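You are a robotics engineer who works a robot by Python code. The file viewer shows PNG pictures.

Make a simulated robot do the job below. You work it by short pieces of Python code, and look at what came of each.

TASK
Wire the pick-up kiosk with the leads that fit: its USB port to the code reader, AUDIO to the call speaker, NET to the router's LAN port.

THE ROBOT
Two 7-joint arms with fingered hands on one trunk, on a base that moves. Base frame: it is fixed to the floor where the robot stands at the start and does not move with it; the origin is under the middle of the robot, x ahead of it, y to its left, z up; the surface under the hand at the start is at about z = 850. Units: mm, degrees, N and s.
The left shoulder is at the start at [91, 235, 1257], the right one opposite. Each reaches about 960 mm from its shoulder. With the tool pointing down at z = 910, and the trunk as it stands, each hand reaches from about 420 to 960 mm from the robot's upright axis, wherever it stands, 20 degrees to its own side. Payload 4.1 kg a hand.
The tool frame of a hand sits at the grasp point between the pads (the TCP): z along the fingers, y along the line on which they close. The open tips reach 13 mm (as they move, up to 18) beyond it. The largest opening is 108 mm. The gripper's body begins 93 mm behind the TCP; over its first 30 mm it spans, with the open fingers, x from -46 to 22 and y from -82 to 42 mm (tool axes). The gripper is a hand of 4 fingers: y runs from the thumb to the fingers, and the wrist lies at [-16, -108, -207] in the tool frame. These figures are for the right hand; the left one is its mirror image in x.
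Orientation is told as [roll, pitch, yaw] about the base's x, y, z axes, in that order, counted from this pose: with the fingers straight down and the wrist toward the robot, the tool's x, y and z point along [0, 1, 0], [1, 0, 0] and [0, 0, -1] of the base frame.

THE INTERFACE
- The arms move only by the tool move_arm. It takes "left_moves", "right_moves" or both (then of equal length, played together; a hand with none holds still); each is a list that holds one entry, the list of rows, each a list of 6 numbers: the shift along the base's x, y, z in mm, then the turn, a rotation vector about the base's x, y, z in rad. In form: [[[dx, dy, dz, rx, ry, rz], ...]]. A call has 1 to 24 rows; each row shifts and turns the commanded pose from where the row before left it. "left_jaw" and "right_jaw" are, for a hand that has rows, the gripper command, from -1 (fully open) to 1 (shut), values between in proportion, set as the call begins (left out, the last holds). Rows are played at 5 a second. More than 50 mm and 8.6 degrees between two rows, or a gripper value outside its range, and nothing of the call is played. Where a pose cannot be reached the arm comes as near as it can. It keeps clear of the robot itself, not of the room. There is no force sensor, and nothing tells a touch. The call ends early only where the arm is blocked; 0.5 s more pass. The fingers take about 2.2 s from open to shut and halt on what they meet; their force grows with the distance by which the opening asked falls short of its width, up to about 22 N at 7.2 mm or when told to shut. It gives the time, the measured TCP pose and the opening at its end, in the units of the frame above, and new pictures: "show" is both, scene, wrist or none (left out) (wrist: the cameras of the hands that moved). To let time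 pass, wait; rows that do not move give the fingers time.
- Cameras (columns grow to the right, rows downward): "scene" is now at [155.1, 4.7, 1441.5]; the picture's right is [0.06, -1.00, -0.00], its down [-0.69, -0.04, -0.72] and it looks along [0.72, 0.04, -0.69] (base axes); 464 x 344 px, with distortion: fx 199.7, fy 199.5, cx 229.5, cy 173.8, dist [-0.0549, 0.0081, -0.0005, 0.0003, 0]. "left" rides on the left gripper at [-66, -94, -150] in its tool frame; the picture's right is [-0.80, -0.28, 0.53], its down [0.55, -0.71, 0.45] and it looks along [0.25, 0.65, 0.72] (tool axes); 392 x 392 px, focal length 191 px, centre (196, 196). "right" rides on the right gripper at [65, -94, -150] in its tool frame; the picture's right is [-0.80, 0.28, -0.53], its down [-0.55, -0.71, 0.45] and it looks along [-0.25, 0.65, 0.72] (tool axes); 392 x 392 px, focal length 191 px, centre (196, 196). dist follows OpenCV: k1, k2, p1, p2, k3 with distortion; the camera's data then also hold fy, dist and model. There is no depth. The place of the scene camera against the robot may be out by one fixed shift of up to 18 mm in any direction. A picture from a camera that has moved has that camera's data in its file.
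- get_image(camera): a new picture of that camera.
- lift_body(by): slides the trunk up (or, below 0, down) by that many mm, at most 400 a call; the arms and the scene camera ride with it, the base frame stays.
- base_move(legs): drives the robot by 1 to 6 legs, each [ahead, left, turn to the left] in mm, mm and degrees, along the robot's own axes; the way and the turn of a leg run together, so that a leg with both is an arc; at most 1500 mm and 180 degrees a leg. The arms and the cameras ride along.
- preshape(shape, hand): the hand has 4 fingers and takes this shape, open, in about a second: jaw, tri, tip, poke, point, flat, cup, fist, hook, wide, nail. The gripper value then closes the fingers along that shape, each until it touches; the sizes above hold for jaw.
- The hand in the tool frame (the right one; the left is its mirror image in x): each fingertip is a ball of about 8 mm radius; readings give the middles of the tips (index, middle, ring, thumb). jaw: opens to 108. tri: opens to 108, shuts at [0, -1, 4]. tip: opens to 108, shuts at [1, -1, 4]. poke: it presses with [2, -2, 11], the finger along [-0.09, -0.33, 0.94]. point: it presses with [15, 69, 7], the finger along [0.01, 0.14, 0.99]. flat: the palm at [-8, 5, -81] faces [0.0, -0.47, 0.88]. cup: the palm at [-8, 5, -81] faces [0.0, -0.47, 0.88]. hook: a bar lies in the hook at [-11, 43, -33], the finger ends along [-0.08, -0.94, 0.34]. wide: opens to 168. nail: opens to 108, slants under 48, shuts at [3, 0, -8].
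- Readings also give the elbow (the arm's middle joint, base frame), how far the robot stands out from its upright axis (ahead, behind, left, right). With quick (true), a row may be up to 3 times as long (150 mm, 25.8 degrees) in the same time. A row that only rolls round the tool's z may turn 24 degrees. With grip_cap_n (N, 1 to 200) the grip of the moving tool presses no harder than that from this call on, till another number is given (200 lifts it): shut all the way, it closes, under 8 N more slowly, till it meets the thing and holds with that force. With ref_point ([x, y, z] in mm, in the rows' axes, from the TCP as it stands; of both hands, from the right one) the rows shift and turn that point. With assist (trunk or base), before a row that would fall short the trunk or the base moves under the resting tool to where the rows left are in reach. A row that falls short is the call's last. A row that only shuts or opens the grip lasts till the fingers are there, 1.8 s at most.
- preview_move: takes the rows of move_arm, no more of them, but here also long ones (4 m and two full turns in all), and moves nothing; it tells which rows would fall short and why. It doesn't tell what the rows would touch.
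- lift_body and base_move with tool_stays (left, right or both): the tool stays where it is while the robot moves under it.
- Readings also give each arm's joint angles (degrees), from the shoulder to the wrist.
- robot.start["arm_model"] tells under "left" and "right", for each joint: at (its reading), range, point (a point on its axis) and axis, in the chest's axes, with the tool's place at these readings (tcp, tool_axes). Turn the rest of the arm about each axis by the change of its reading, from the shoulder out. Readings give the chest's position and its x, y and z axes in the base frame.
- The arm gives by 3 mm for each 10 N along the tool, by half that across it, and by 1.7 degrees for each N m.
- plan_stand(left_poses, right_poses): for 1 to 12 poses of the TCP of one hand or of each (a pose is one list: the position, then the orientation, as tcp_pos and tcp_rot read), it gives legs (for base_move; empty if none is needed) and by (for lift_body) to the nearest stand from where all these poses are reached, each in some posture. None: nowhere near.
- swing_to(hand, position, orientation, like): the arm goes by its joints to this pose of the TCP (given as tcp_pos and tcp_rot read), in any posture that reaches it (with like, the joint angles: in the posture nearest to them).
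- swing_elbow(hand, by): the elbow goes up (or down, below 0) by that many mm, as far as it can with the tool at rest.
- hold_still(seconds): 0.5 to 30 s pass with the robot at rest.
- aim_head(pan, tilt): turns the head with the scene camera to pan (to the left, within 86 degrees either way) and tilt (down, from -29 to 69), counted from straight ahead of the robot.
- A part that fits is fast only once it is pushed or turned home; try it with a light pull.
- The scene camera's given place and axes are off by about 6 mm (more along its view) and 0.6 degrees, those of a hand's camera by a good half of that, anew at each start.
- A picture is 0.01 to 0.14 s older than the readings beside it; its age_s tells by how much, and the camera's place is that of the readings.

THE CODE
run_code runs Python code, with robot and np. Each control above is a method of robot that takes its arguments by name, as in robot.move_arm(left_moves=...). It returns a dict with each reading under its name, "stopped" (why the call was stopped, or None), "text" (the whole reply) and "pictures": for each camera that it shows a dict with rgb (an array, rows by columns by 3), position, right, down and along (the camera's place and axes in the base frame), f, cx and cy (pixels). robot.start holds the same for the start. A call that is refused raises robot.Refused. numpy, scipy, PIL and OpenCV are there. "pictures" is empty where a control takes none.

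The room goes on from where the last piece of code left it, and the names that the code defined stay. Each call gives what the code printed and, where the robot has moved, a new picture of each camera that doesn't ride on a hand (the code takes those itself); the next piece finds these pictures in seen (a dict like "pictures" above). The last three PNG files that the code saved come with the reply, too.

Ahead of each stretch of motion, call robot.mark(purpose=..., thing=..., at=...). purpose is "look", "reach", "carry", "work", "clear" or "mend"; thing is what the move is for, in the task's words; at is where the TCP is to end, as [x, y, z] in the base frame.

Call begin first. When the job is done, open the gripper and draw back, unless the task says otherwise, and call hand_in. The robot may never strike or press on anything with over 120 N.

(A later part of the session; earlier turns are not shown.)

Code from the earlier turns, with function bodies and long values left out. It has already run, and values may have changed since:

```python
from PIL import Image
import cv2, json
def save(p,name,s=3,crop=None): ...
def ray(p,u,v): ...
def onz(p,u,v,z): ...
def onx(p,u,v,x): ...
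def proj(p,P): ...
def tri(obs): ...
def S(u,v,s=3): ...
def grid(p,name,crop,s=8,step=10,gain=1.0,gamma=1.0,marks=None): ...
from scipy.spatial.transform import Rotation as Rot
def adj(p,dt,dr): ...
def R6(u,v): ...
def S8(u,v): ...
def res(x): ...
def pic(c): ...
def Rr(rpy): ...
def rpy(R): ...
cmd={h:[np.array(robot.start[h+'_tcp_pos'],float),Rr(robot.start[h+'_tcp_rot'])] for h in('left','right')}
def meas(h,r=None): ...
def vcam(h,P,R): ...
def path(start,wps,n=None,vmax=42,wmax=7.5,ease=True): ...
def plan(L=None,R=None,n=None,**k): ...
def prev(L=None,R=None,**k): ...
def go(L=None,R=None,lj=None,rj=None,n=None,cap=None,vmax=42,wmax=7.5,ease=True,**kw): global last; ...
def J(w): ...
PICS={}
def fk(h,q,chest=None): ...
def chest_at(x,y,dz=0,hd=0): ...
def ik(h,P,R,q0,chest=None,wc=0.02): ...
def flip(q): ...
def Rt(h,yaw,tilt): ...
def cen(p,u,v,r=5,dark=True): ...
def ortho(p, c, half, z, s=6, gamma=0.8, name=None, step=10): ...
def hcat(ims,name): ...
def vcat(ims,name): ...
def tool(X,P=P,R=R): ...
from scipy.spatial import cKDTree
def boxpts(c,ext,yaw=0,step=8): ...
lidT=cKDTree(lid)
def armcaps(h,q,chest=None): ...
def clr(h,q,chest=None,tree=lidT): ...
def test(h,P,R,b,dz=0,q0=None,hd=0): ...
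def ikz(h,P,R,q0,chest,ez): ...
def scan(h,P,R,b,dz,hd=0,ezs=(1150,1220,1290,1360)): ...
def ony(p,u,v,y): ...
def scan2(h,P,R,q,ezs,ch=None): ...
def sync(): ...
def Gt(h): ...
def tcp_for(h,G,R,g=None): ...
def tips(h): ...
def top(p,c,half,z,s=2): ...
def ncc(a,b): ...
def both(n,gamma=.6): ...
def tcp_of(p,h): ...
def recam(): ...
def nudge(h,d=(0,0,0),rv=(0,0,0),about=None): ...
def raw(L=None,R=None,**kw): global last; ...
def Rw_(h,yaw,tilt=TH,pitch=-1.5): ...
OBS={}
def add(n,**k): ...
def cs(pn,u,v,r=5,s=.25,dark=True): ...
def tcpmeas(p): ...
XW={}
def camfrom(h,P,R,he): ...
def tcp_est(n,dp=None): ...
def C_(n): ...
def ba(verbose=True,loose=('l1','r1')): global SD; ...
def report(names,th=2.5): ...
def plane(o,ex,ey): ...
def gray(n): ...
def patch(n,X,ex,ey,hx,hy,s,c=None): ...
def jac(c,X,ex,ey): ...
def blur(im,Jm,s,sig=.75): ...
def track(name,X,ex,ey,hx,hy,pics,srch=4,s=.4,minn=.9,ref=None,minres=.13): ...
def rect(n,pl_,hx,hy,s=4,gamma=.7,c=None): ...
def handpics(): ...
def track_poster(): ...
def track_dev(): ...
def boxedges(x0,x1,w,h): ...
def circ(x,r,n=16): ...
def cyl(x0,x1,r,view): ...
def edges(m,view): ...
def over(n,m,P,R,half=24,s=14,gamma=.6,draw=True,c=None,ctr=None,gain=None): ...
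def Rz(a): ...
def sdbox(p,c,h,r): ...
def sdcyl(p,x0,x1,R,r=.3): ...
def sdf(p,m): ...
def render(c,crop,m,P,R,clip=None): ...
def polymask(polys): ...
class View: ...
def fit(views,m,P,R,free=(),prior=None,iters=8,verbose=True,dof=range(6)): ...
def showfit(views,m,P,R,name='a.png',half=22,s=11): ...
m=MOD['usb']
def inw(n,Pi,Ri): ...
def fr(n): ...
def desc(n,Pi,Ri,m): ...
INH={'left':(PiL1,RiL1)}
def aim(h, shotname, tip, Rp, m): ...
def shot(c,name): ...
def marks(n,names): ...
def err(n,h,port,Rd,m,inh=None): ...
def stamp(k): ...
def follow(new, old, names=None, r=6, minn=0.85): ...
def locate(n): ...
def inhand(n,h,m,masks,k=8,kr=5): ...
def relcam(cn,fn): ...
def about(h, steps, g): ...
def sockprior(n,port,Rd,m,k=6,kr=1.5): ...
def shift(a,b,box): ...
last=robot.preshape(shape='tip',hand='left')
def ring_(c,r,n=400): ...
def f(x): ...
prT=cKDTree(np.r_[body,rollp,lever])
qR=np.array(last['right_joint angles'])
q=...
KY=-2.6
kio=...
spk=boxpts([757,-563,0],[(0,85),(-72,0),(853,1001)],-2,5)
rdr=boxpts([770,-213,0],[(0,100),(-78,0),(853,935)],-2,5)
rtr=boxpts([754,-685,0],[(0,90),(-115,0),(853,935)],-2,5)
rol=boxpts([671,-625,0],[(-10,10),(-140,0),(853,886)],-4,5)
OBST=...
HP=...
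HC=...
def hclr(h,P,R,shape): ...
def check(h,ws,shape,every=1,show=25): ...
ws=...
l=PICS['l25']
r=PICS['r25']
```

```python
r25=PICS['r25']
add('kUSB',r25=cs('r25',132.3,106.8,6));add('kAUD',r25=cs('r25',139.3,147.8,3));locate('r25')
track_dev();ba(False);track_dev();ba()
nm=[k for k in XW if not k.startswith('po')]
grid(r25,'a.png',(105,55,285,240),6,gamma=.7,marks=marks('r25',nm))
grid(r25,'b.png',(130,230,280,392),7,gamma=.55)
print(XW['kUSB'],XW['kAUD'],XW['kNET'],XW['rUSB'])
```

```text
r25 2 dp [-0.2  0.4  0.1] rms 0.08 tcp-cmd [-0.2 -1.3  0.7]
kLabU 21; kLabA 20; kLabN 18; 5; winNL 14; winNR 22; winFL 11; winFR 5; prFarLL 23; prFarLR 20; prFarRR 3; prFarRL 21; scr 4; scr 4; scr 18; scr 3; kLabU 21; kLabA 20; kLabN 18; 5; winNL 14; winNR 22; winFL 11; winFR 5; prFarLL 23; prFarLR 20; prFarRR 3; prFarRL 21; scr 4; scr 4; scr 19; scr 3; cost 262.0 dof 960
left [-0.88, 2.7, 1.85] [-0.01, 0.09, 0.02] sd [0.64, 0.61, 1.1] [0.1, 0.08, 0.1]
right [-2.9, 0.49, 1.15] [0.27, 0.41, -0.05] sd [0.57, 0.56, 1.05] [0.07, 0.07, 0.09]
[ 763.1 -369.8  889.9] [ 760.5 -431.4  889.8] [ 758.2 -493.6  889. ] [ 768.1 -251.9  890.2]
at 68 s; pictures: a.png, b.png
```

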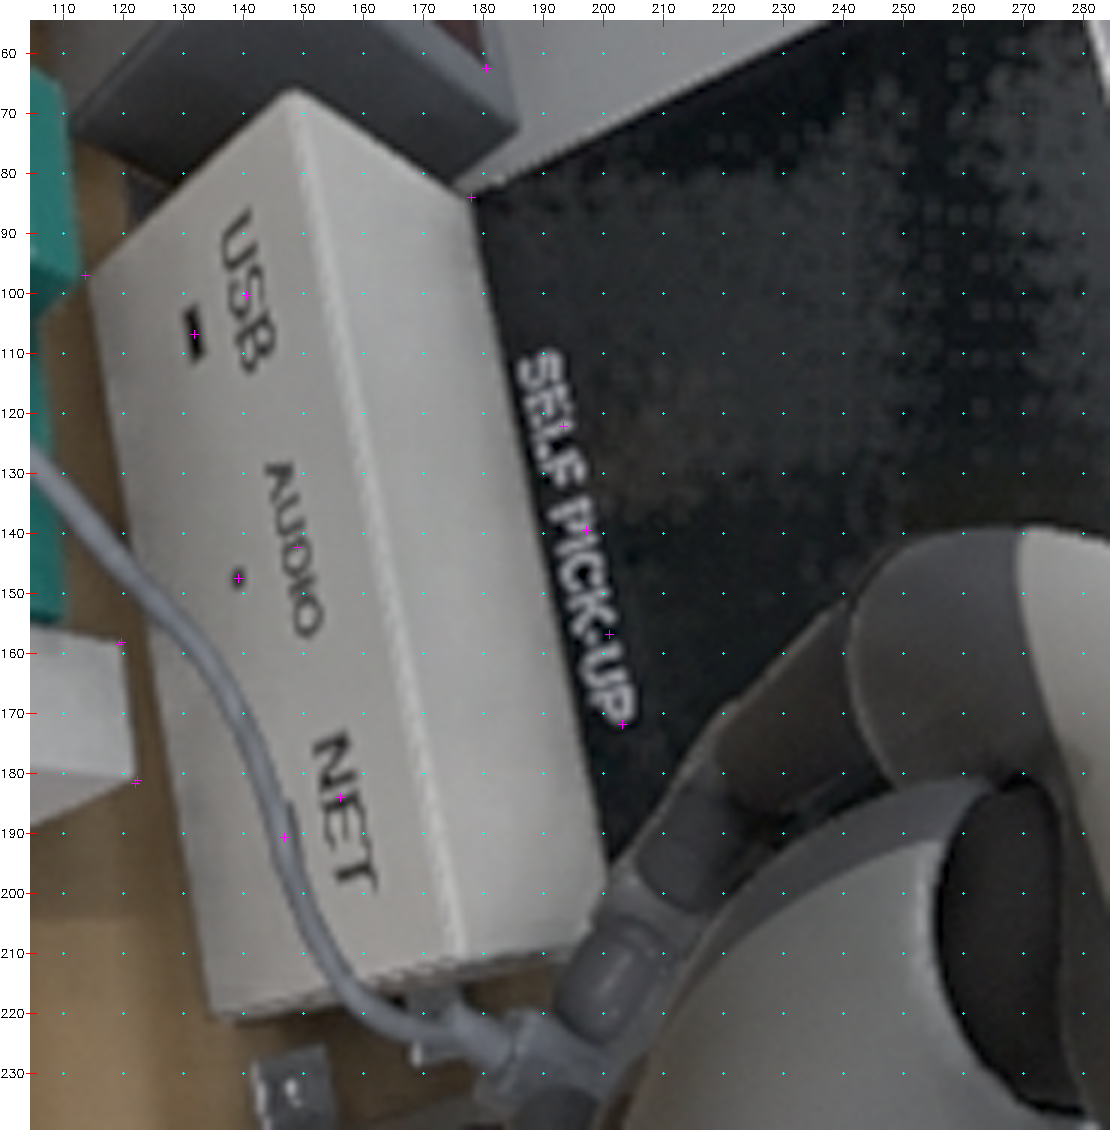

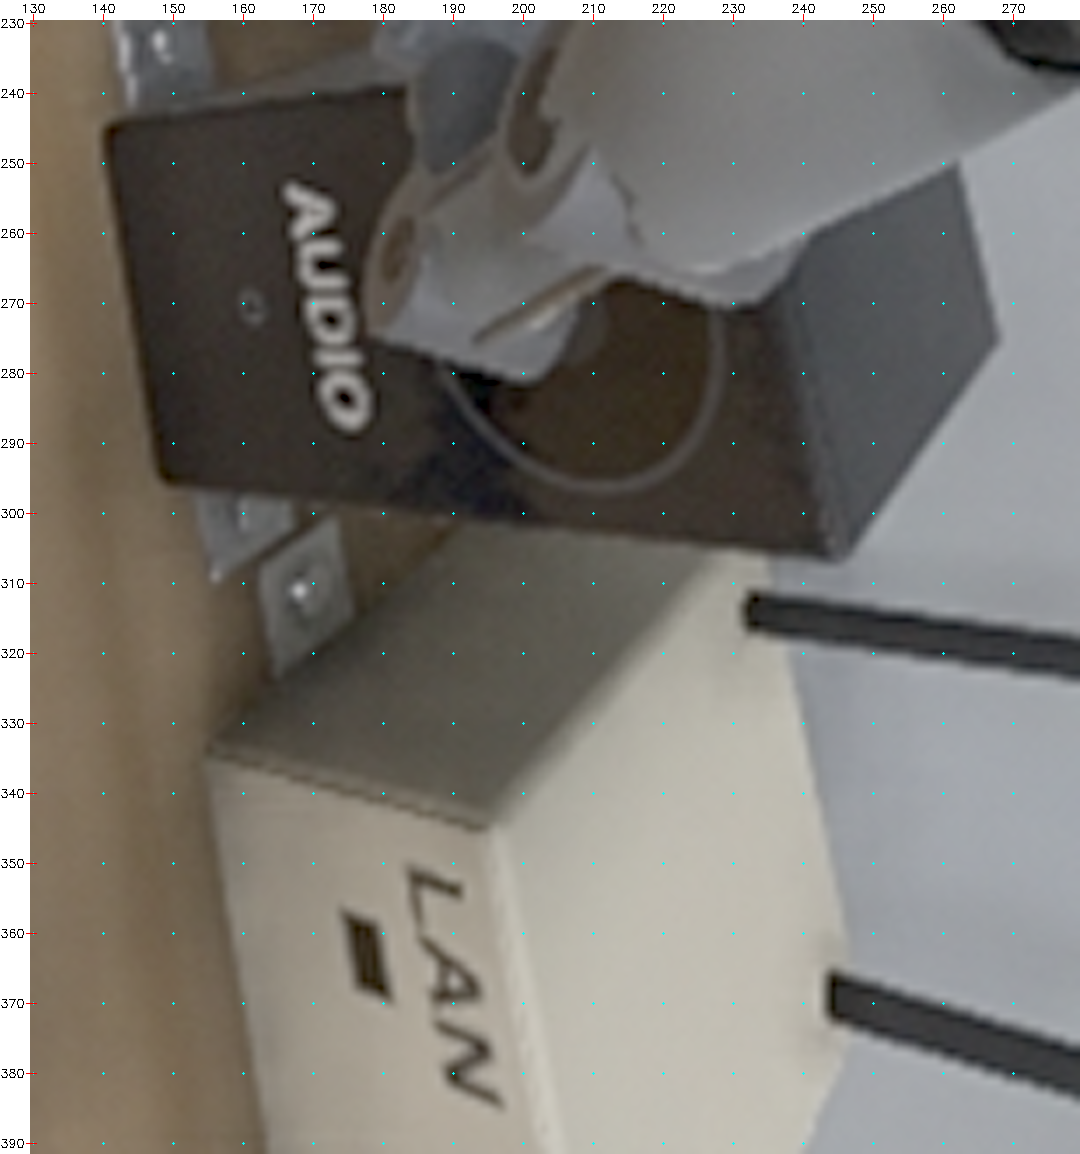

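```python
SKIP={'r%s'%k for k in('12','13','14','14b','15','16','17','18','19','20','21','22','24')}|{'l%s'%k for k in('14','14b','15','17','18','19','20','21','22','24')}
def handpics(): return [n for n,p in PICS.items() if p.get('cam') in('left','right') and n not in SKIP]
for n in OBS:
    for k in SKIP: OBS[n].pop(k,None)
add('sAUD',r25=(161.3,270.5,.4),k1=(182,214.3,.5));add('LAN',r25=cs('r25',177.7,363.3,9))
add('spkBL',r25=(140,244.5),k1=(158.8,210),r1=(169.5,225.5));add('spkBR',r25=(148,295.7),k1=(188,229.6))
ba();print([(k,XW[k].round(1).tolist()) for k in('kUSB','kAUD','kNET','rUSB','sAUD','spkBL','spkBR')])
def onplane(c,u,v,o,n):
    p,d=ray(c,u,v);return p+d*((o-p)@n)/(d@n)
KF=plane(XW['kAUD'],XW['kNET']-XW['kUSB'],[0,0,1]);kn=np.cross(KF[2],KF[1]);print('kiosk normal',kn.round(3).tolist())
for n,u in(('r25',(149,67)),('r25',(176,210)),('r11',(163,219)),('r11',(80,391)),('k1',(160,177))): print(n,onplane(C_(n),*u,KF[0]+kn*1,kn))
print('back edge',onz(C_('r25'),178,84,935),onz(C_('r25'),201,198,935),onz(C_('r11'),137,391,935),onz(C_('k1'),174,157,935))
# right plug in hand
thR=[(230,215),(212,225),(205,229.5),(199.5,236.5),(197,233.5),(192,231.5),(187,232),(183.5,236),(181,250),(176,275),(230,275)]
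cdR=[(180,214),(177,225),(160,222),(160,205)]
P7,R7=tcp_est('r7');PiR=R7.T@(np.array([588.8,-218.5,856.5])-P7);RiR=R7.T@Rz(-91)
vs=[View('r'+k,[thR,cdR],fr('r'+k),w=.6) for k in('9','10','25')]
ftR=np.array(last['right_fingertips'])[[0,3]]
_,PiR1,RiR1=fit(vs,m,PiR,RiR,iters=10,prior=lambda mm,P,R:[(((ftR-P)@R)[:,1].mean())*10])
print(PiR,'tips in plug',(ftR-PiR1)@RiR1);desc('r25',PiR1,RiR1,m);showfit(vs,m,PiR1,RiR1,'a.png');INH['right']=(PiR1,RiR1)
for yaw in(45,55,65):
    for P in([778,-495,935.],[778,-508,935.]):
        R=Rw_('right',yaw,22);a=hclr('right',np.array(P)+[0,0,1],R,'nail');R2=Rw_('right',yaw,17);b=hclr('right',np.array(P)+[0,0,12],R2,'tip')
        Xs=lambda P,R,sh:min((lambda X:(821.4+(X[1]+338)*.045+(X[2]-938.8)*.28-X[0])*.96-r_)(P+R@np.array(p)) for p,r_ in HP[sh]+HC)
        print(yaw,P,'screen',round(Xs(np.array(P),R,'nail')),round(Xs(np.array(P)+[0,0,12],R2,'tip')),a['speaker'],a['printer'],clr('right',ik('right',np.array(P),R,np.array(last['right_joint angles']))[0])[:3])
```

```text
cost 155.0 dof 563
left [-0.47, 2.05, 1.89] [-0.08, 0.09, 0.03] sd [0.7, 0.69, 1.28] [0.1, 0.09, 0.11]
right [-2.9, 0.59, 0.93] [0.25, 0.4, -0.07] sd [0.67, 0.64, 1.18] [0.08, 0.07, 0.1]
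[('kUSB', [763.3, -369.6, 889.9]), ('kAUD', [760.8, -431.4, 890.0]), ('kNET', [758.2, -493.6, 889.7]), ('rUSB', [768.3, -251.7, 890.4]), ('sAUD', [748.5, -599.5, 895.5]), ('spkBL', [756.7, -565.1, 853.6]), ('spkBR', [762.1, -641.9, 840.0])]
kiosk normal [0.999, -0.041, 0.0]
r25 [ 765.7 -335.9  935.4]
r25 [ 757.7 -528.9  933.8]
r11 [ 765.7 -335.7  936.9]
r11 [ 758.8 -503.5  933.8]
k1 [ 757.7 -529.1  936.6]
back edge [ 827.5 -332.7  935. ] [ 816.8 -519.1  935. ] [ 816.6 -499.4  935. ] [ 817.2 -531.   935. ]
it 9 P [-13.45, -1.77, 4.44] rpy [176.6, -22.1, -179.3] {} sd [0.16, 0.14, 0.17, 0.18, 0.15, 0.13]
[-14.    0.    1.5] tips in plug [[-19.8  13.    5.6]
 [-18.2 -13.2   6.2]]
r25 front [ 736.  -565.2  976.6] tip [ 742.  -572.   976.6] rpy [ -1.8   0.1 -48.7]
45 [778, -495, 935.0] screen 18 18 (34, 4) (49, 4) [222, 54, 48]
45 [778, -508, 935.0] screen 18 17 (22, 4) (56, 4) [226, 60, 53]
55 [778, -495, 935.0] screen 19 19 (28, 4) (55, 4) [227, 66, 59]
55 [778, -508, 935.0] screen 19 18 (15, 4) (63, 4) [231, 73, 66]
65 [778, -495, 935.0] screen 21 20 (22, 4) (62, 4) [231, 82, 74]
65 [778, -508, 935.0] screen 20 19 (9, 4) (69, 4) [235, 89, 81]
at 68 s; pictures: a.png
```

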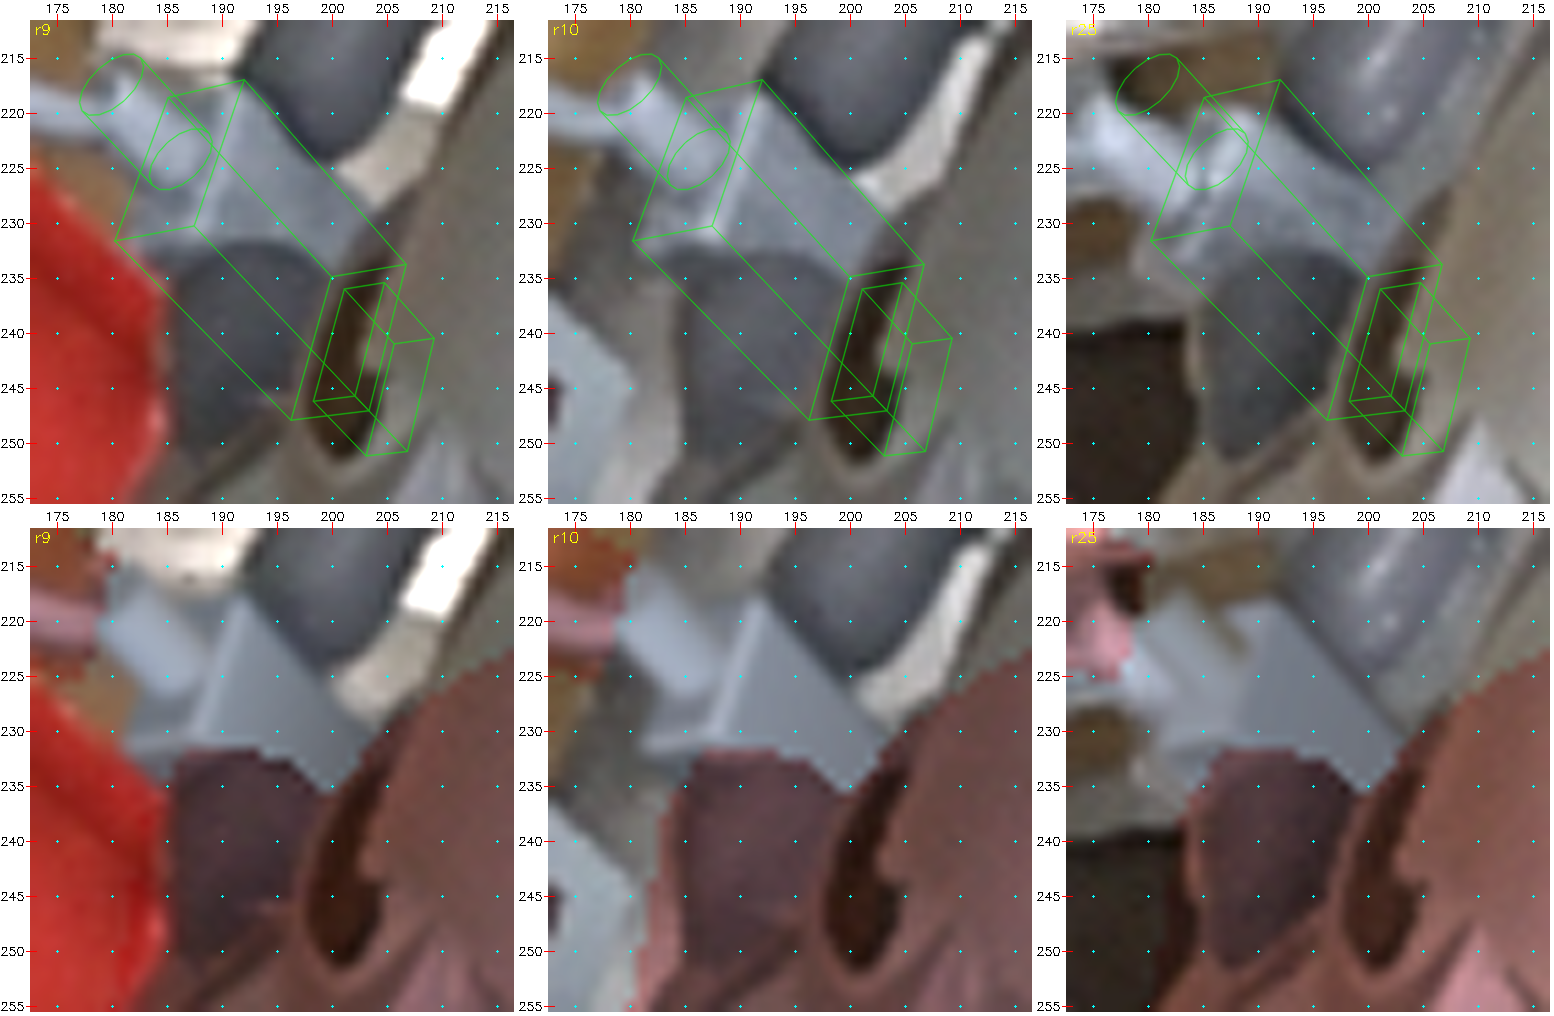

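```python
for k in('sAUD','spkBL','spkBR'): XW.pop(k,None);OBS['_'+k]={};
SPK={k:OBS.pop(k) for k in('sAUD','spkBL','spkBR')}
cdR2=[(176,217),(174,228),(160,226),(160,205)]
vs=[View('r25',[thR,cdR2],fr('r25'))]
def pinchprior(ft,z0=None,k=10):
    def f(mm,P,R):
        t=(ft-P)@R;return [t[:,1].mean()*k]+([(t[:,2].mean()-z0)*2] if z0 is not None else [])
    return f
_,PiR2,RiR2=fit(vs,m,PiR1+[1,0,1.5],RiR1@Rot.from_euler('y',-8,degrees=True).as_matrix(),iters=12,prior=pinchprior(ftR,6.3))
print('tips in plug',(ftR-PiR2)@RiR2);desc('r25',PiR2,RiR2,m);showfit(vs,m,PiR2,RiR2,'a.png')
```

```text
it 11 P [-14.36, -1.38, 1.65] rpy [173.0, -6.3, 176.5] {} sd [0.12, 0.16, 0.21, 0.2, 0.17, 0.14]
tips in plug [[-17.3  13.2   9. ]
 [-17.1 -13.    7.2]]
r25 front [ 736.1 -564.8  979.5] tip [ 742.3 -570.9  982. ] rpy [ -7.  -15.9 -44.7]
at 68 s; pictures: a.png
```

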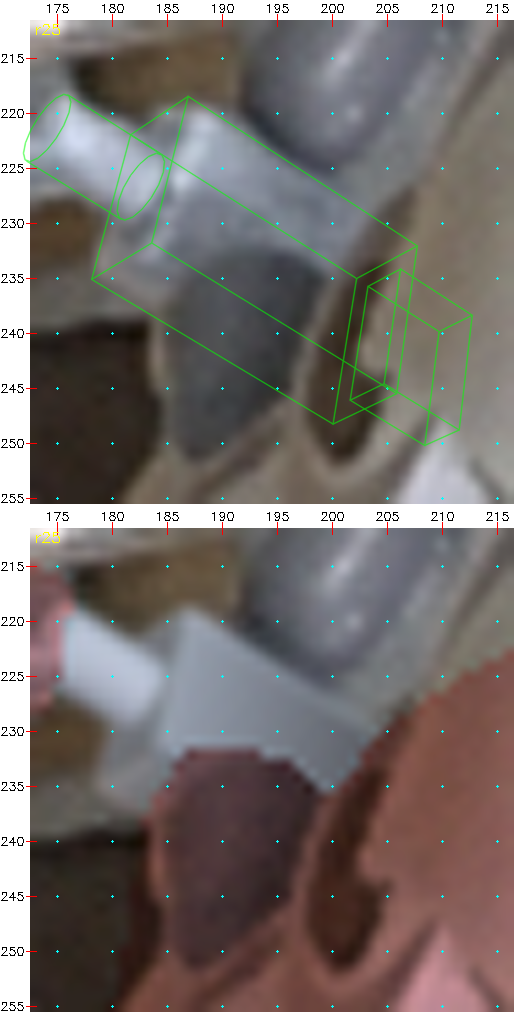

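```python
robot.mark(purpose='carry',thing='USB plug onto the kiosk top for a longer grip',at=[783,-497,937])
off=tcp_est('r25')[0]-cmd['right'][0];print(off)
RS=Rw_('right',50,22)
ws=[([752,-515,972],Rw_('right',46,22)),(tcp_for('right',[778,-496,964],RS)-off,RS),(tcp_for('right',[780,-494,945.5],RS)-off,RS)]
check('right',ws,'nail',show=14)
go(R=ws,vmax=20)
stamp('26');l=PICS['l26'];r=PICS['r26'];print(tips('right'),last['right_fingertips'])
hcat([cv2.resize(l['rgb'],None,fx=2,fy=2),cv2.resize(r['rgb'],None,fx=2,fy=2)],'a.png')
grid(r,'b.png',(140,180,240,300),8,gamma=.7);
```

```text
[-0.1 -1.5  0.7]
0 [ 737. -534.  974.] e 0 m 23 lid 47 ez [ 402. -836. 1181.] {}
1 [ 758. -510.  970.] e 0 m 27 lid 45 ez [ 423. -817. 1174.] {}
2 [ 782. -497.  953.] e 0 m 33 lid 57 ez [ 436. -800. 1158.] {}
3 [ 784. -495.  937.] e 0 m 35 lid 57 ez [ 434. -795. 1143.] {'kiosk': (2, 0)}
right n 7 pos [ 786.2 -494.4  940.4] rot [-22.3, -1.6, 50.3] err [2.5 0.9 2.9] [-0.1 -0.3  0.3] w 13.0
[[ 790.2 -480.9  946.8]
 [ 773.1 -502.2  949.1]] [[2.8, 13.1, -7.7], [-8.7, -2.6, -63.5], [-26.6, -5.3, -70.2], [1.3, -14.1, -10.4]]
at 70 s; pictures: scene, a.png, b.png
```

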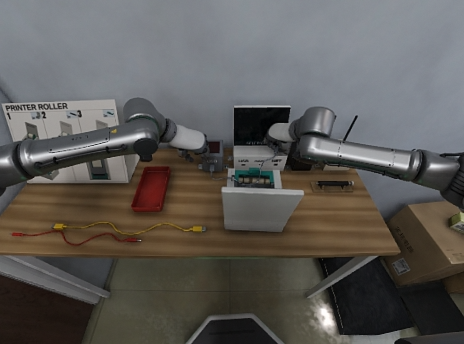

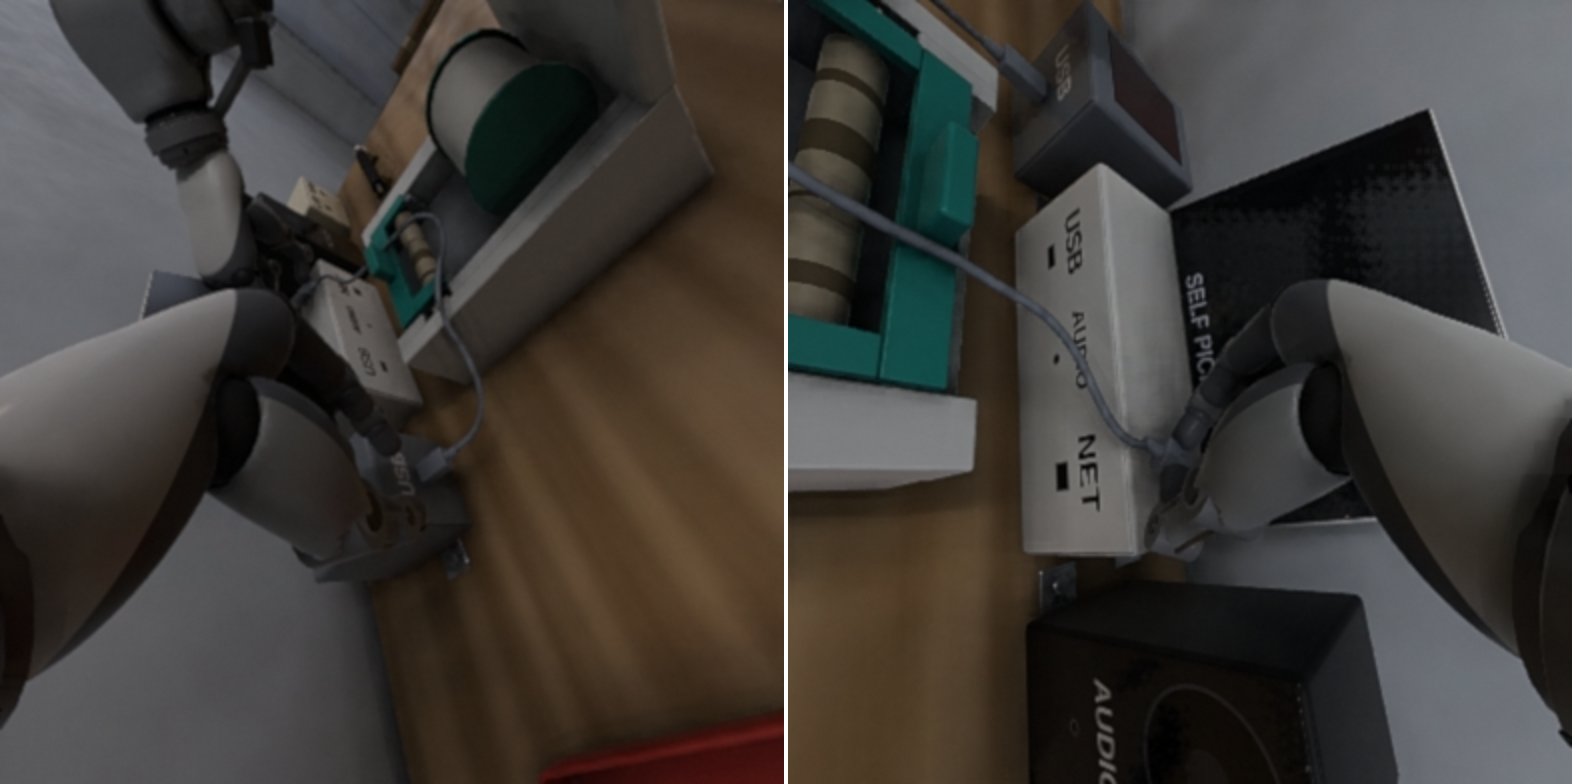

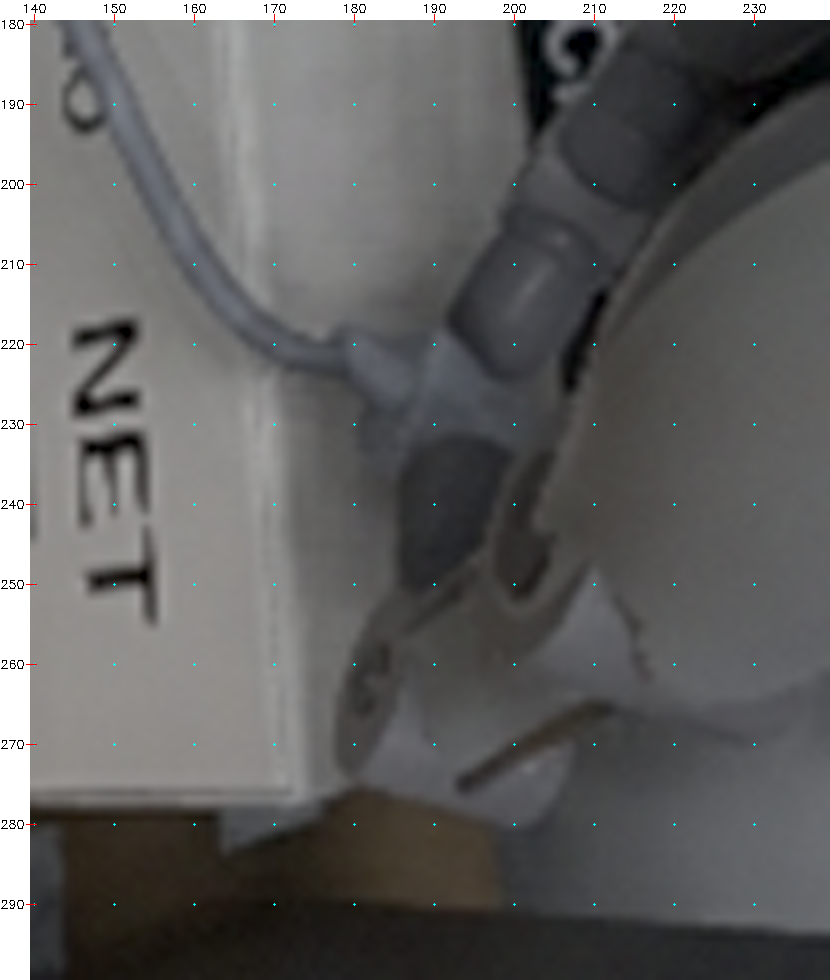

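```python
robot.mark(purpose='clear',thing='USB plug on the kiosk top',at=[770,-500,975])
raw(R=[[0,0,1.5],[0,0,0],[0,0,0],[0,0,0]],right_jaw=J(30))
r=shot('right','r27');print(tips('right'))
grid(r,'b.png',(140,180,240,300),8,gamma=.7);
```

```text
right pos [ 784.4 -496.2  938.6] rot [-22.0, -1.4, 50.2] err [ 0.7 -0.9 -0.4] [-0.1  0.1  0.2] w 31.4 [[1.2, 23.0, -8.2], [0.5, -22.9, -9.3]]
[[ 795.8 -476.   946.3]
 [ 766.6 -511.4  946.5]]
at 71 s; pictures: scene, b.png
```

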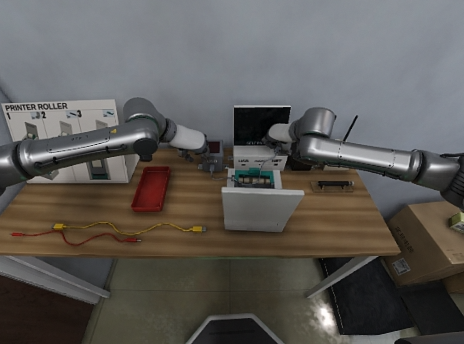

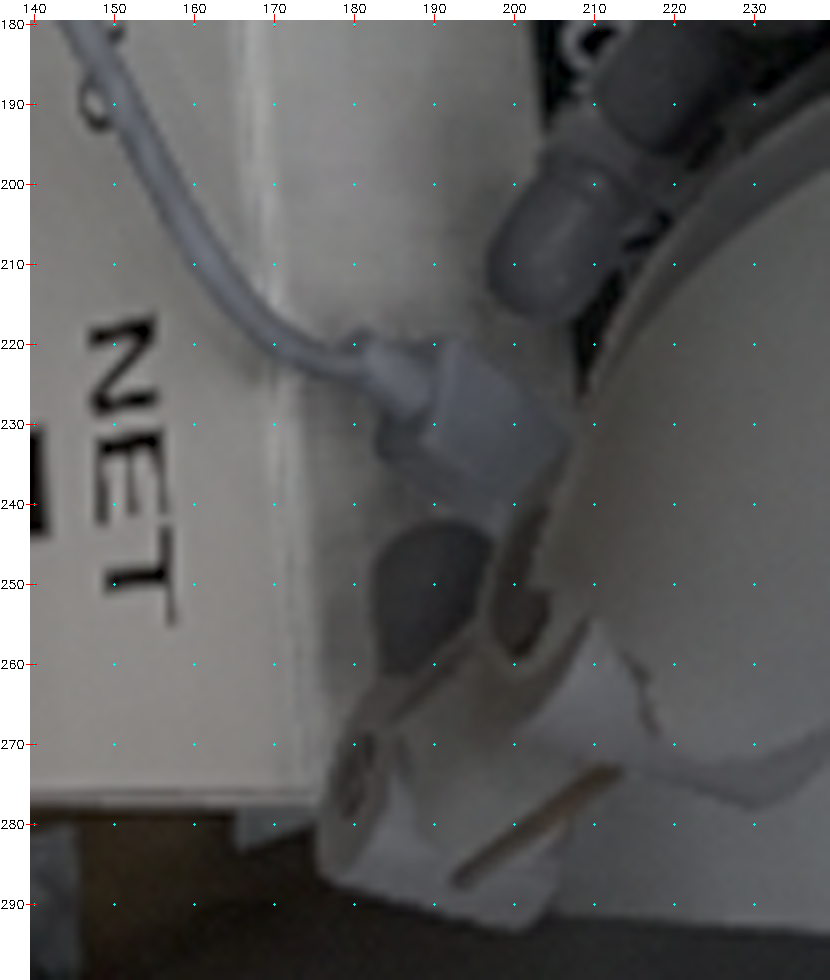

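```python
P,R=cmd['right']
go(R=[(P+[-3,0,20],R),([760,-490,976],Rw_('right',52,17,0))],vmax=20)
last=robot.preshape(shape='tip',hand='right')
robot.mark(purpose='reach',thing='USB plug',at=[786,-497,948])
raw(R=[[0,0,0]]*2,right_jaw=J(26))
r=shot('right','r28');print(tips('right'),last['time'])
hcat([grid(r,None,(120,170,240,300),7,gamma=.7),cv2.resize(r['rgb'],None,fx=2,fy=2)],'b.png');
```

```text
right n 4 pos [ 761.7 -490.6  974.8] rot [-17.3, -0.1, 51.8] err [ 1.7 -0.6 -1.2] [-0.1 -0.3 -0.2] w 30.6
right pos [ 762.  -490.9  974.7] rot [-17.2, 0.0, 51.8] err [ 2.  -0.9 -1.3] [-0.1 -0.2 -0.2] w 24.0 [[1.1, 19.9, 5.5], [-0.9, -20.7, 2.4]]
[[ 774.8 -475.6  969.1]
 [ 750.4 -508.1  972.7]] 76.0
at 76 s; pictures: scene, b.png
```

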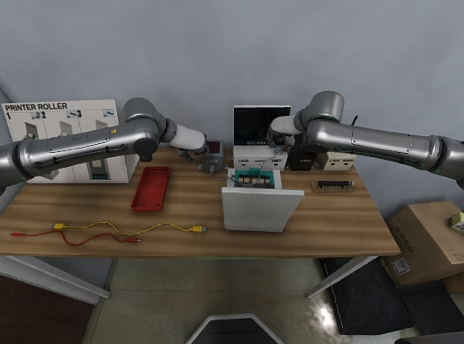

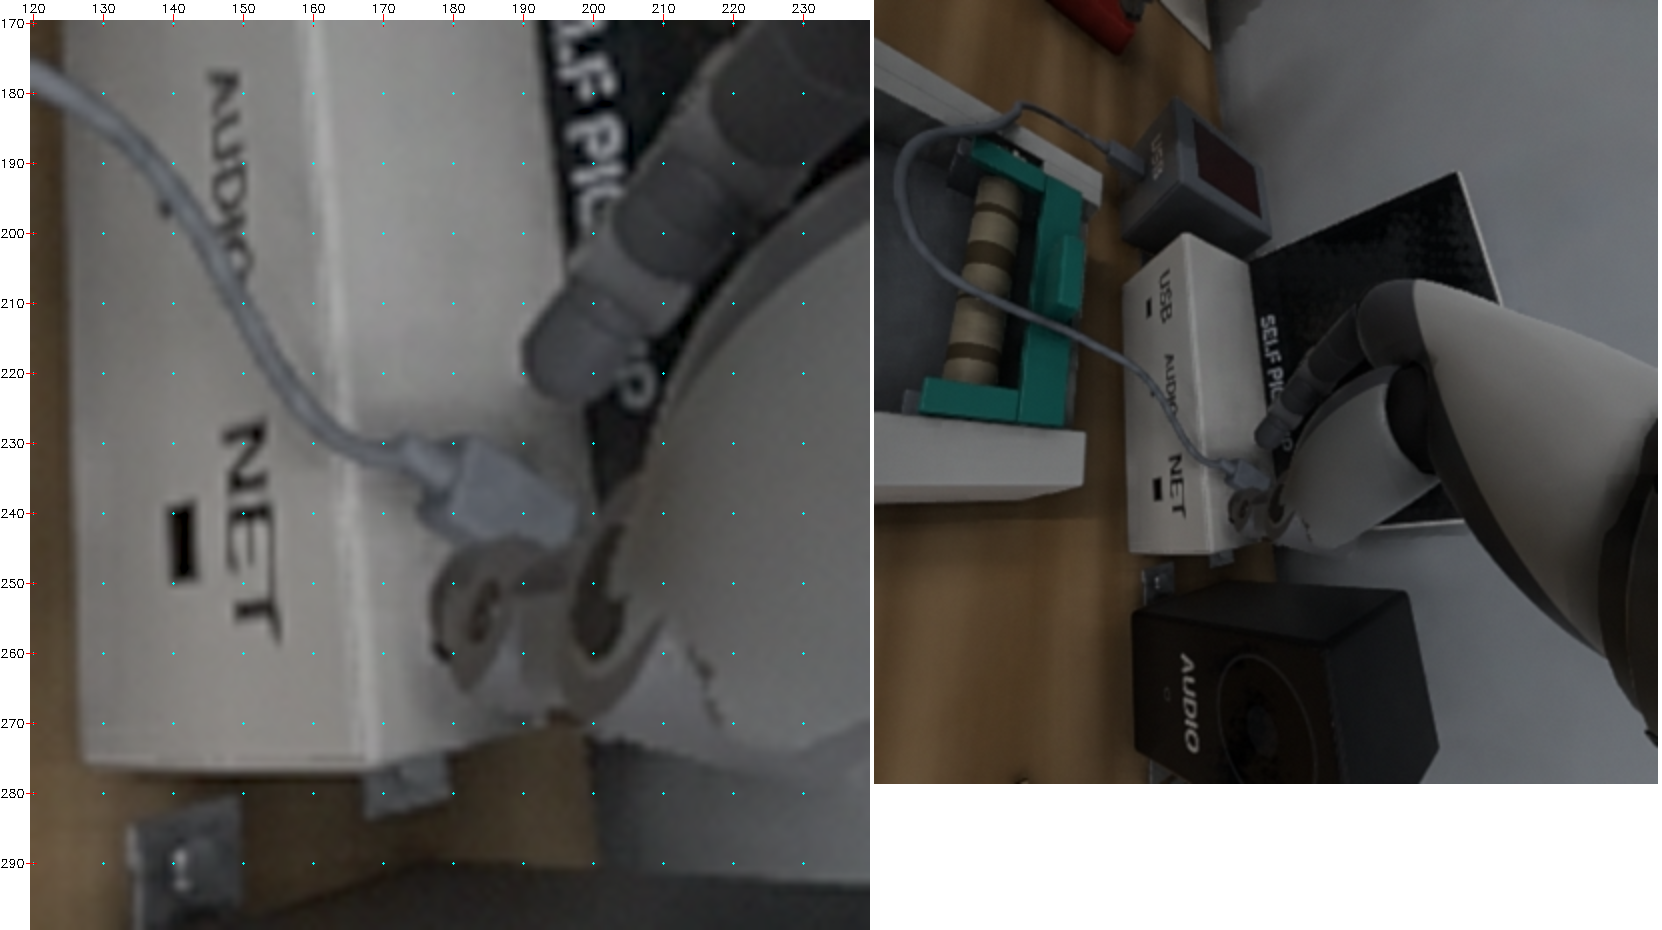

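```python
add('kUSB',r26=cs('r26',131.5,128.5,7),r28=cs('r28',137,154,6));add('kAUD',r26=cs('r26',134,179.3,3));add('kNET',r26=cs('r26',137,238,9),r28=cs('r28',141.3,244.3,8))
locate('r26');locate('r28');follow('r27','r26');locate('r27')
track_dev();ba()
thT=[(230,215),(211,226),(206,236),(200,241),(196,245),(188,243.5),(181,245),(175,252),(175,275),(230,275)]
th27=[(230,215),(211,226),(206,233),(198.5,242),(190,241),(183,245),(180,255),(176,275),(230,275)]
vs=[View('r27',[th27,[(180,216),(178,228),(160,226),(160,205)]]),View('r28',[thT,[(173,226),(171,238),(155,236),(155,215)]])]
_,Pk,Rk=fit(vs,m,[797,-507,939.7],Rz(-36),dof=(0,1,2,5),iters=12);showfit(vs,m,Pk,Rk,'a.png')
print([(k,XW[k].round(1).tolist()) for k in('kUSB','kAUD','kNET','rUSB')])
```

```text
r26 3 dp [-0.6 -0.3  0.4] rms 0.25 tcp-cmd [1.5 0.1 3.8]
r28 2 dp [-0.1  0.   0.9] rms 0.26 tcp-cmd [ 0.8 -0.5 -0.5]
r27 3 dp [0.  1.  0.7] rms 0.43 tcp-cmd [0.7 0.2 0.2]
kLabU 11; kLabA 8; kLabN 8; 5; winNL 9; winNR 12; winFL 11; winFR 8; prFarLL 14; prFarLR 10; prFarRR 6; prFarRL 13; scr 4; scr 4; scr 6; scr 3; cost 202.6 dof 632
left [-0.46, 1.9, 1.79] [-0.11, 0.1, 0.03] sd [0.68, 0.67, 1.25] [0.1, 0.09, 0.1]
right [-3.15, 0.47, 0.54] [0.25, 0.43, -0.06] sd [0.65, 0.59, 1.11] [0.07, 0.07, 0.09]
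it 5 P [798.27, -503.66, 939.28] rpy [0.0, 0.0, -30.4] {} sd [0.17, 0.13, 0.19, 0.07]
[('kUSB', [763.5, -369.8, 889.9]), ('kAUD', [760.9, -431.6, 889.9]), ('kNET', [758.2, -493.8, 889.8]), ('rUSB', [768.4, -251.8, 890.4])]
at 76 s; pictures: a.png
```

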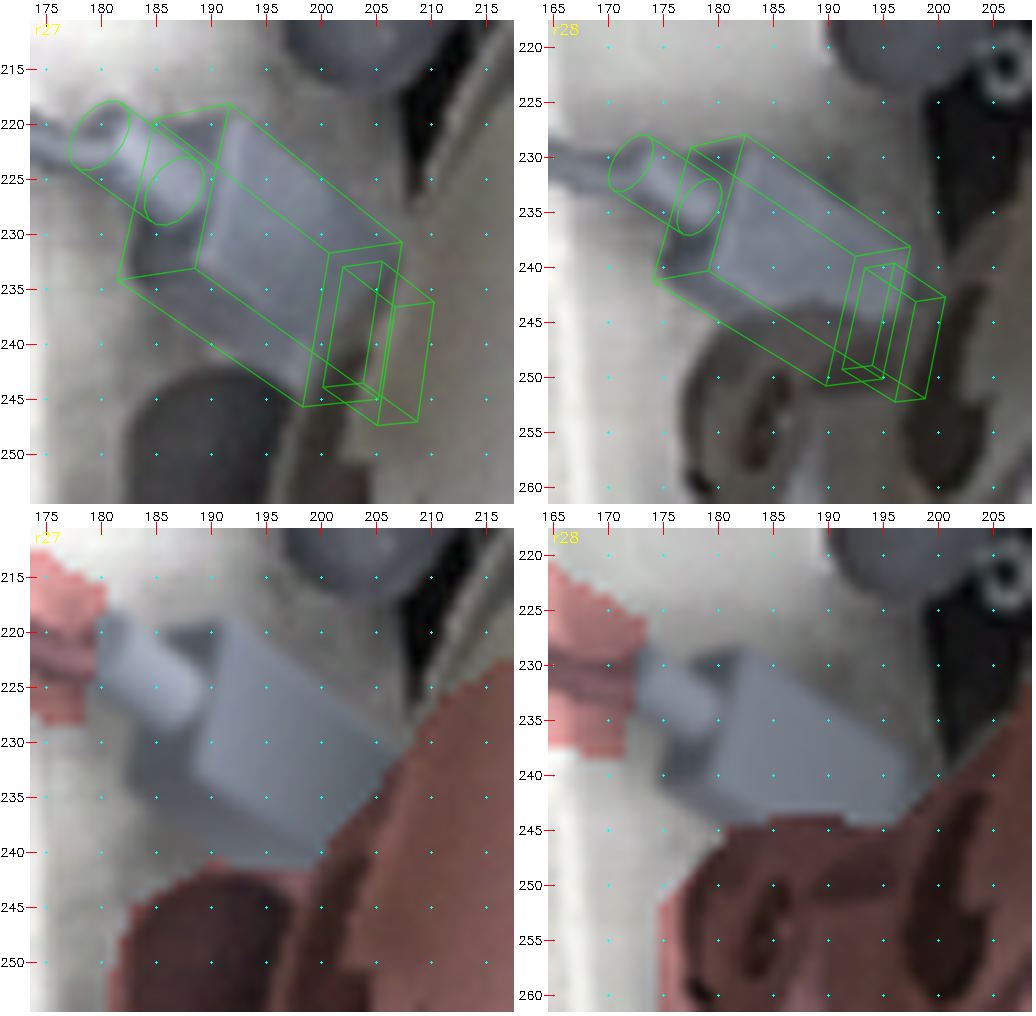

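```python
gT={'right':np.array([.3,0,4.]),'left':np.array([-.3,0,3.6])}
RS=Rw_('right',59.6,17,-3);G=Pk-17.5*Rk[:,0];G[2]=943.3
off=tcp_est('r28')[0]-cmd['right'][0]
ws=[(tcp_for('right',G+[-3,1,20],RS,gT['right'])-off,RS),(tcp_for('right',G,RS,gT['right'])-off,RS)]
check('right',ws,'tip',show=14)
go(R=ws,vmax=12)
r=shot('right','r29');follow('r29','r27');locate('r29');P,R=tcp_est('r29');ft=np.array(last['right_fingertips'])[[0,3]];print(ft,(P+ft@R.T-Pk)@Rk)
Image.fromarray(over('r29',m,Pk,Rk,30,12)).save('b.png')
```

```text
0 [ 769. -491.  975.] e 0 m 32 lid 71 ez [ 434. -808. 1179.] {}
1 [ 779. -493.  965.] e 0 m 35 lid 84 ez [ 431. -808. 1168.] {}
2 [ 781. -494.  948.] e 0 m 36 lid 82 ez [ 429. -804. 1153.] {'kiosk': (2, 3)}
right n 5 pos [ 783.  -493.3  949.8] rot [-17.0, -2.9, 59.4] err [1.7 0.7 1.8] [-0.1  0.1 -0.2] w 23.8
r29 8 dp [-0.3 -1.6  0.5] rms 1.32 tcp-cmd [ 1.  -0.8  1.7]
[[  1.1  19.9   5.5]
 [ -0.9 -20.7   2.4]] [[-17.8  19.7   5.9]
 [-16.8 -21.    7.3]]
at 77 s; pictures: scene, b.png
```

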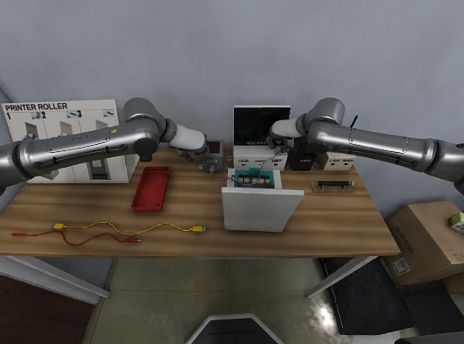

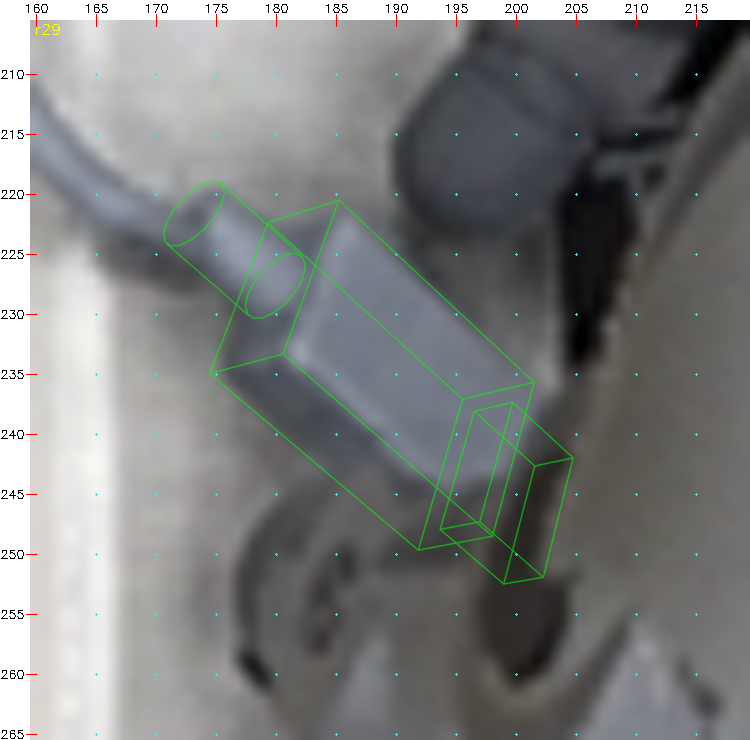

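```python
def tipsin(n,h,Pp,Rp):
    P,R=tcp_est(n);ft=np.array(last[h+'_fingertips'])[[0,3]];print('ft',ft.tolist(),'in plug frame',((P+ft@R.T-Pp)@Rp).round(1).tolist())
raw(R=[[0,0,-2.5]])
r=shot('right','r30');follow('r30','r29');locate('r30');tipsin('r30','right',Pk,Rk)
print(shift('r29','r30',(178,222,196,242)),shift('r29','r30',(190,207,203,225)))
```

```text
right pos [ 783.1 -493.4  949.5] rot [-17.1, -3.0, 59.4] err [1.8 0.6 4. ] [-0.1 -0.1 -0.2] w 24.7 [[1.1, 19.9, 5.5], [-0.9, -20.7, 2.4]]
r30 8 dp [-0.2 -1.5  0.3] rms 1.28 tcp-cmd [ 1.2 -0.7  3.6]
ft [[1.1, 19.9, 5.5], [-0.9, -20.7, 2.4]] in plug frame [[-17.6, 19.9, 5.3], [-16.6, -20.9, 6.8]]
(np.float64(0.2), np.float64(-0.1), 0.99) (np.float64(0.0), np.float64(-0.1), 0.99)
at 78 s; pictures: scene
```

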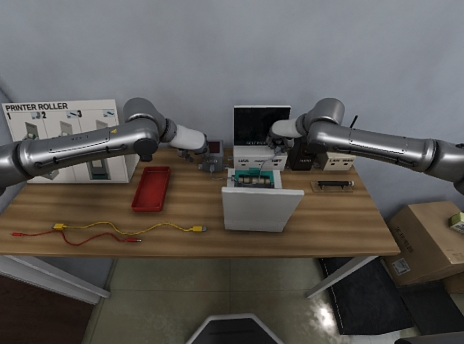

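```python
rows=about('right',[([0,0,2.6],2.5*Rk[:,0]*-1)],np.array([-.9,-20.7,12]));print(np.round(rows,3).tolist(),Rk[:,0])
P,R=cmd['right'];R2=Rot.from_rotvec(rows[0][3:]).as_matrix()@R;print('idx dz',(P+rows[0][:3]+R2@[1,20,5.5]-P-R@[1,20,5.5]))
raw(R=rows)
raw(R=[[0,0,0]]*3,right_jaw=1,grip_cap_n=10)
r=shot('right','r31');follow('r31','r29');locate('r31');tipsin('r31','right',Pk,Rk)
Image.fromarray(over('r31',m,Pk,Rk,30,12)).save('b.png')
```

```text
[[0.262, 0.445, 1.712, -0.038, 0.022, -0.0]] [ 0.9 -0.5  0. ]
idx dz [0.2 0.3 0.8]
right pos [ 783.6 -494.4  949. ] rot [-17.2, -0.7, 59.4] err [ 2.1 -0.9  1.8] [ 0.1 -0.3 -0.2] w 25.2 [[0.1, 20.2, 3.3], [-0.9, -20.7, 2.4]]
right pos [ 783.8 -494.2  949.5] rot [-17.3, -0.8, 59.4] err [ 2.3 -0.7  2.3] [ 0.1 -0.4 -0.2] w 9.7 [[0.8, 12.4, 5.3], [0.2, -14.5, 2.6]]
r31 8 dp [-0.7 -0.1 -0.3] rms 1.34 tcp-cmd [ 1.2 -0.6  1.9]
ft [[0.8, 12.4, 5.3], [0.2, -14.5, 2.6]] in plug frame [[-17.4, 12.9, 4.8], [-17.7, -14.1, 7.2]]
at 79 s; pictures: scene, b.png
```

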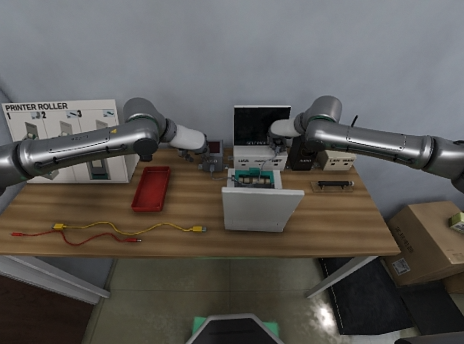

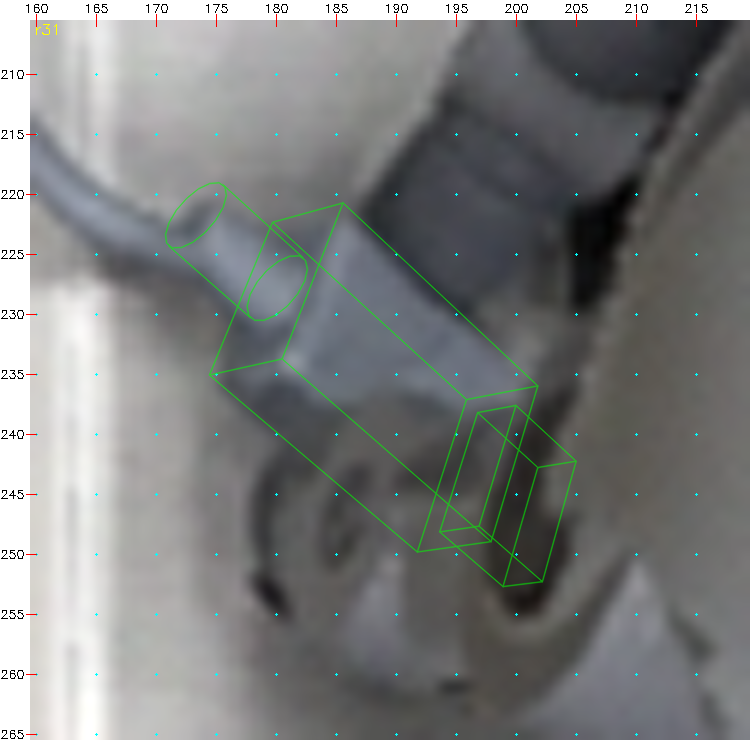

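```python
robot.mark(purpose='carry',thing='USB lead to the kiosk USB port',at=[748,-369,897])
P,R=tcp_est('r31');INH['right']=(R.T@(Pk-P),R.T@Rk)
raw(R=[[0,0,0],[0,0,5],[0,0,8],[-3,0,10],[-4,2,10]],grip_cap_n=16)
stamp('32')
hcat([over('r31',m,*inw('r31',*INH['right']),24,12),over('r32',m,*inw('r32',*INH['right']),24,12)],'b.png');
```

```text
right pos [ 776.7 -493.5  981.2] rot [-17.1, -0.7, 59.4] err [ 2.2 -2.   1. ] [ 0.1 -0.2 -0.2] w 8.7 [[0.9, 12.5, 4.5], [-0.7, -14.2, 3.1]]
at 81 s; pictures: scene, b.png
```

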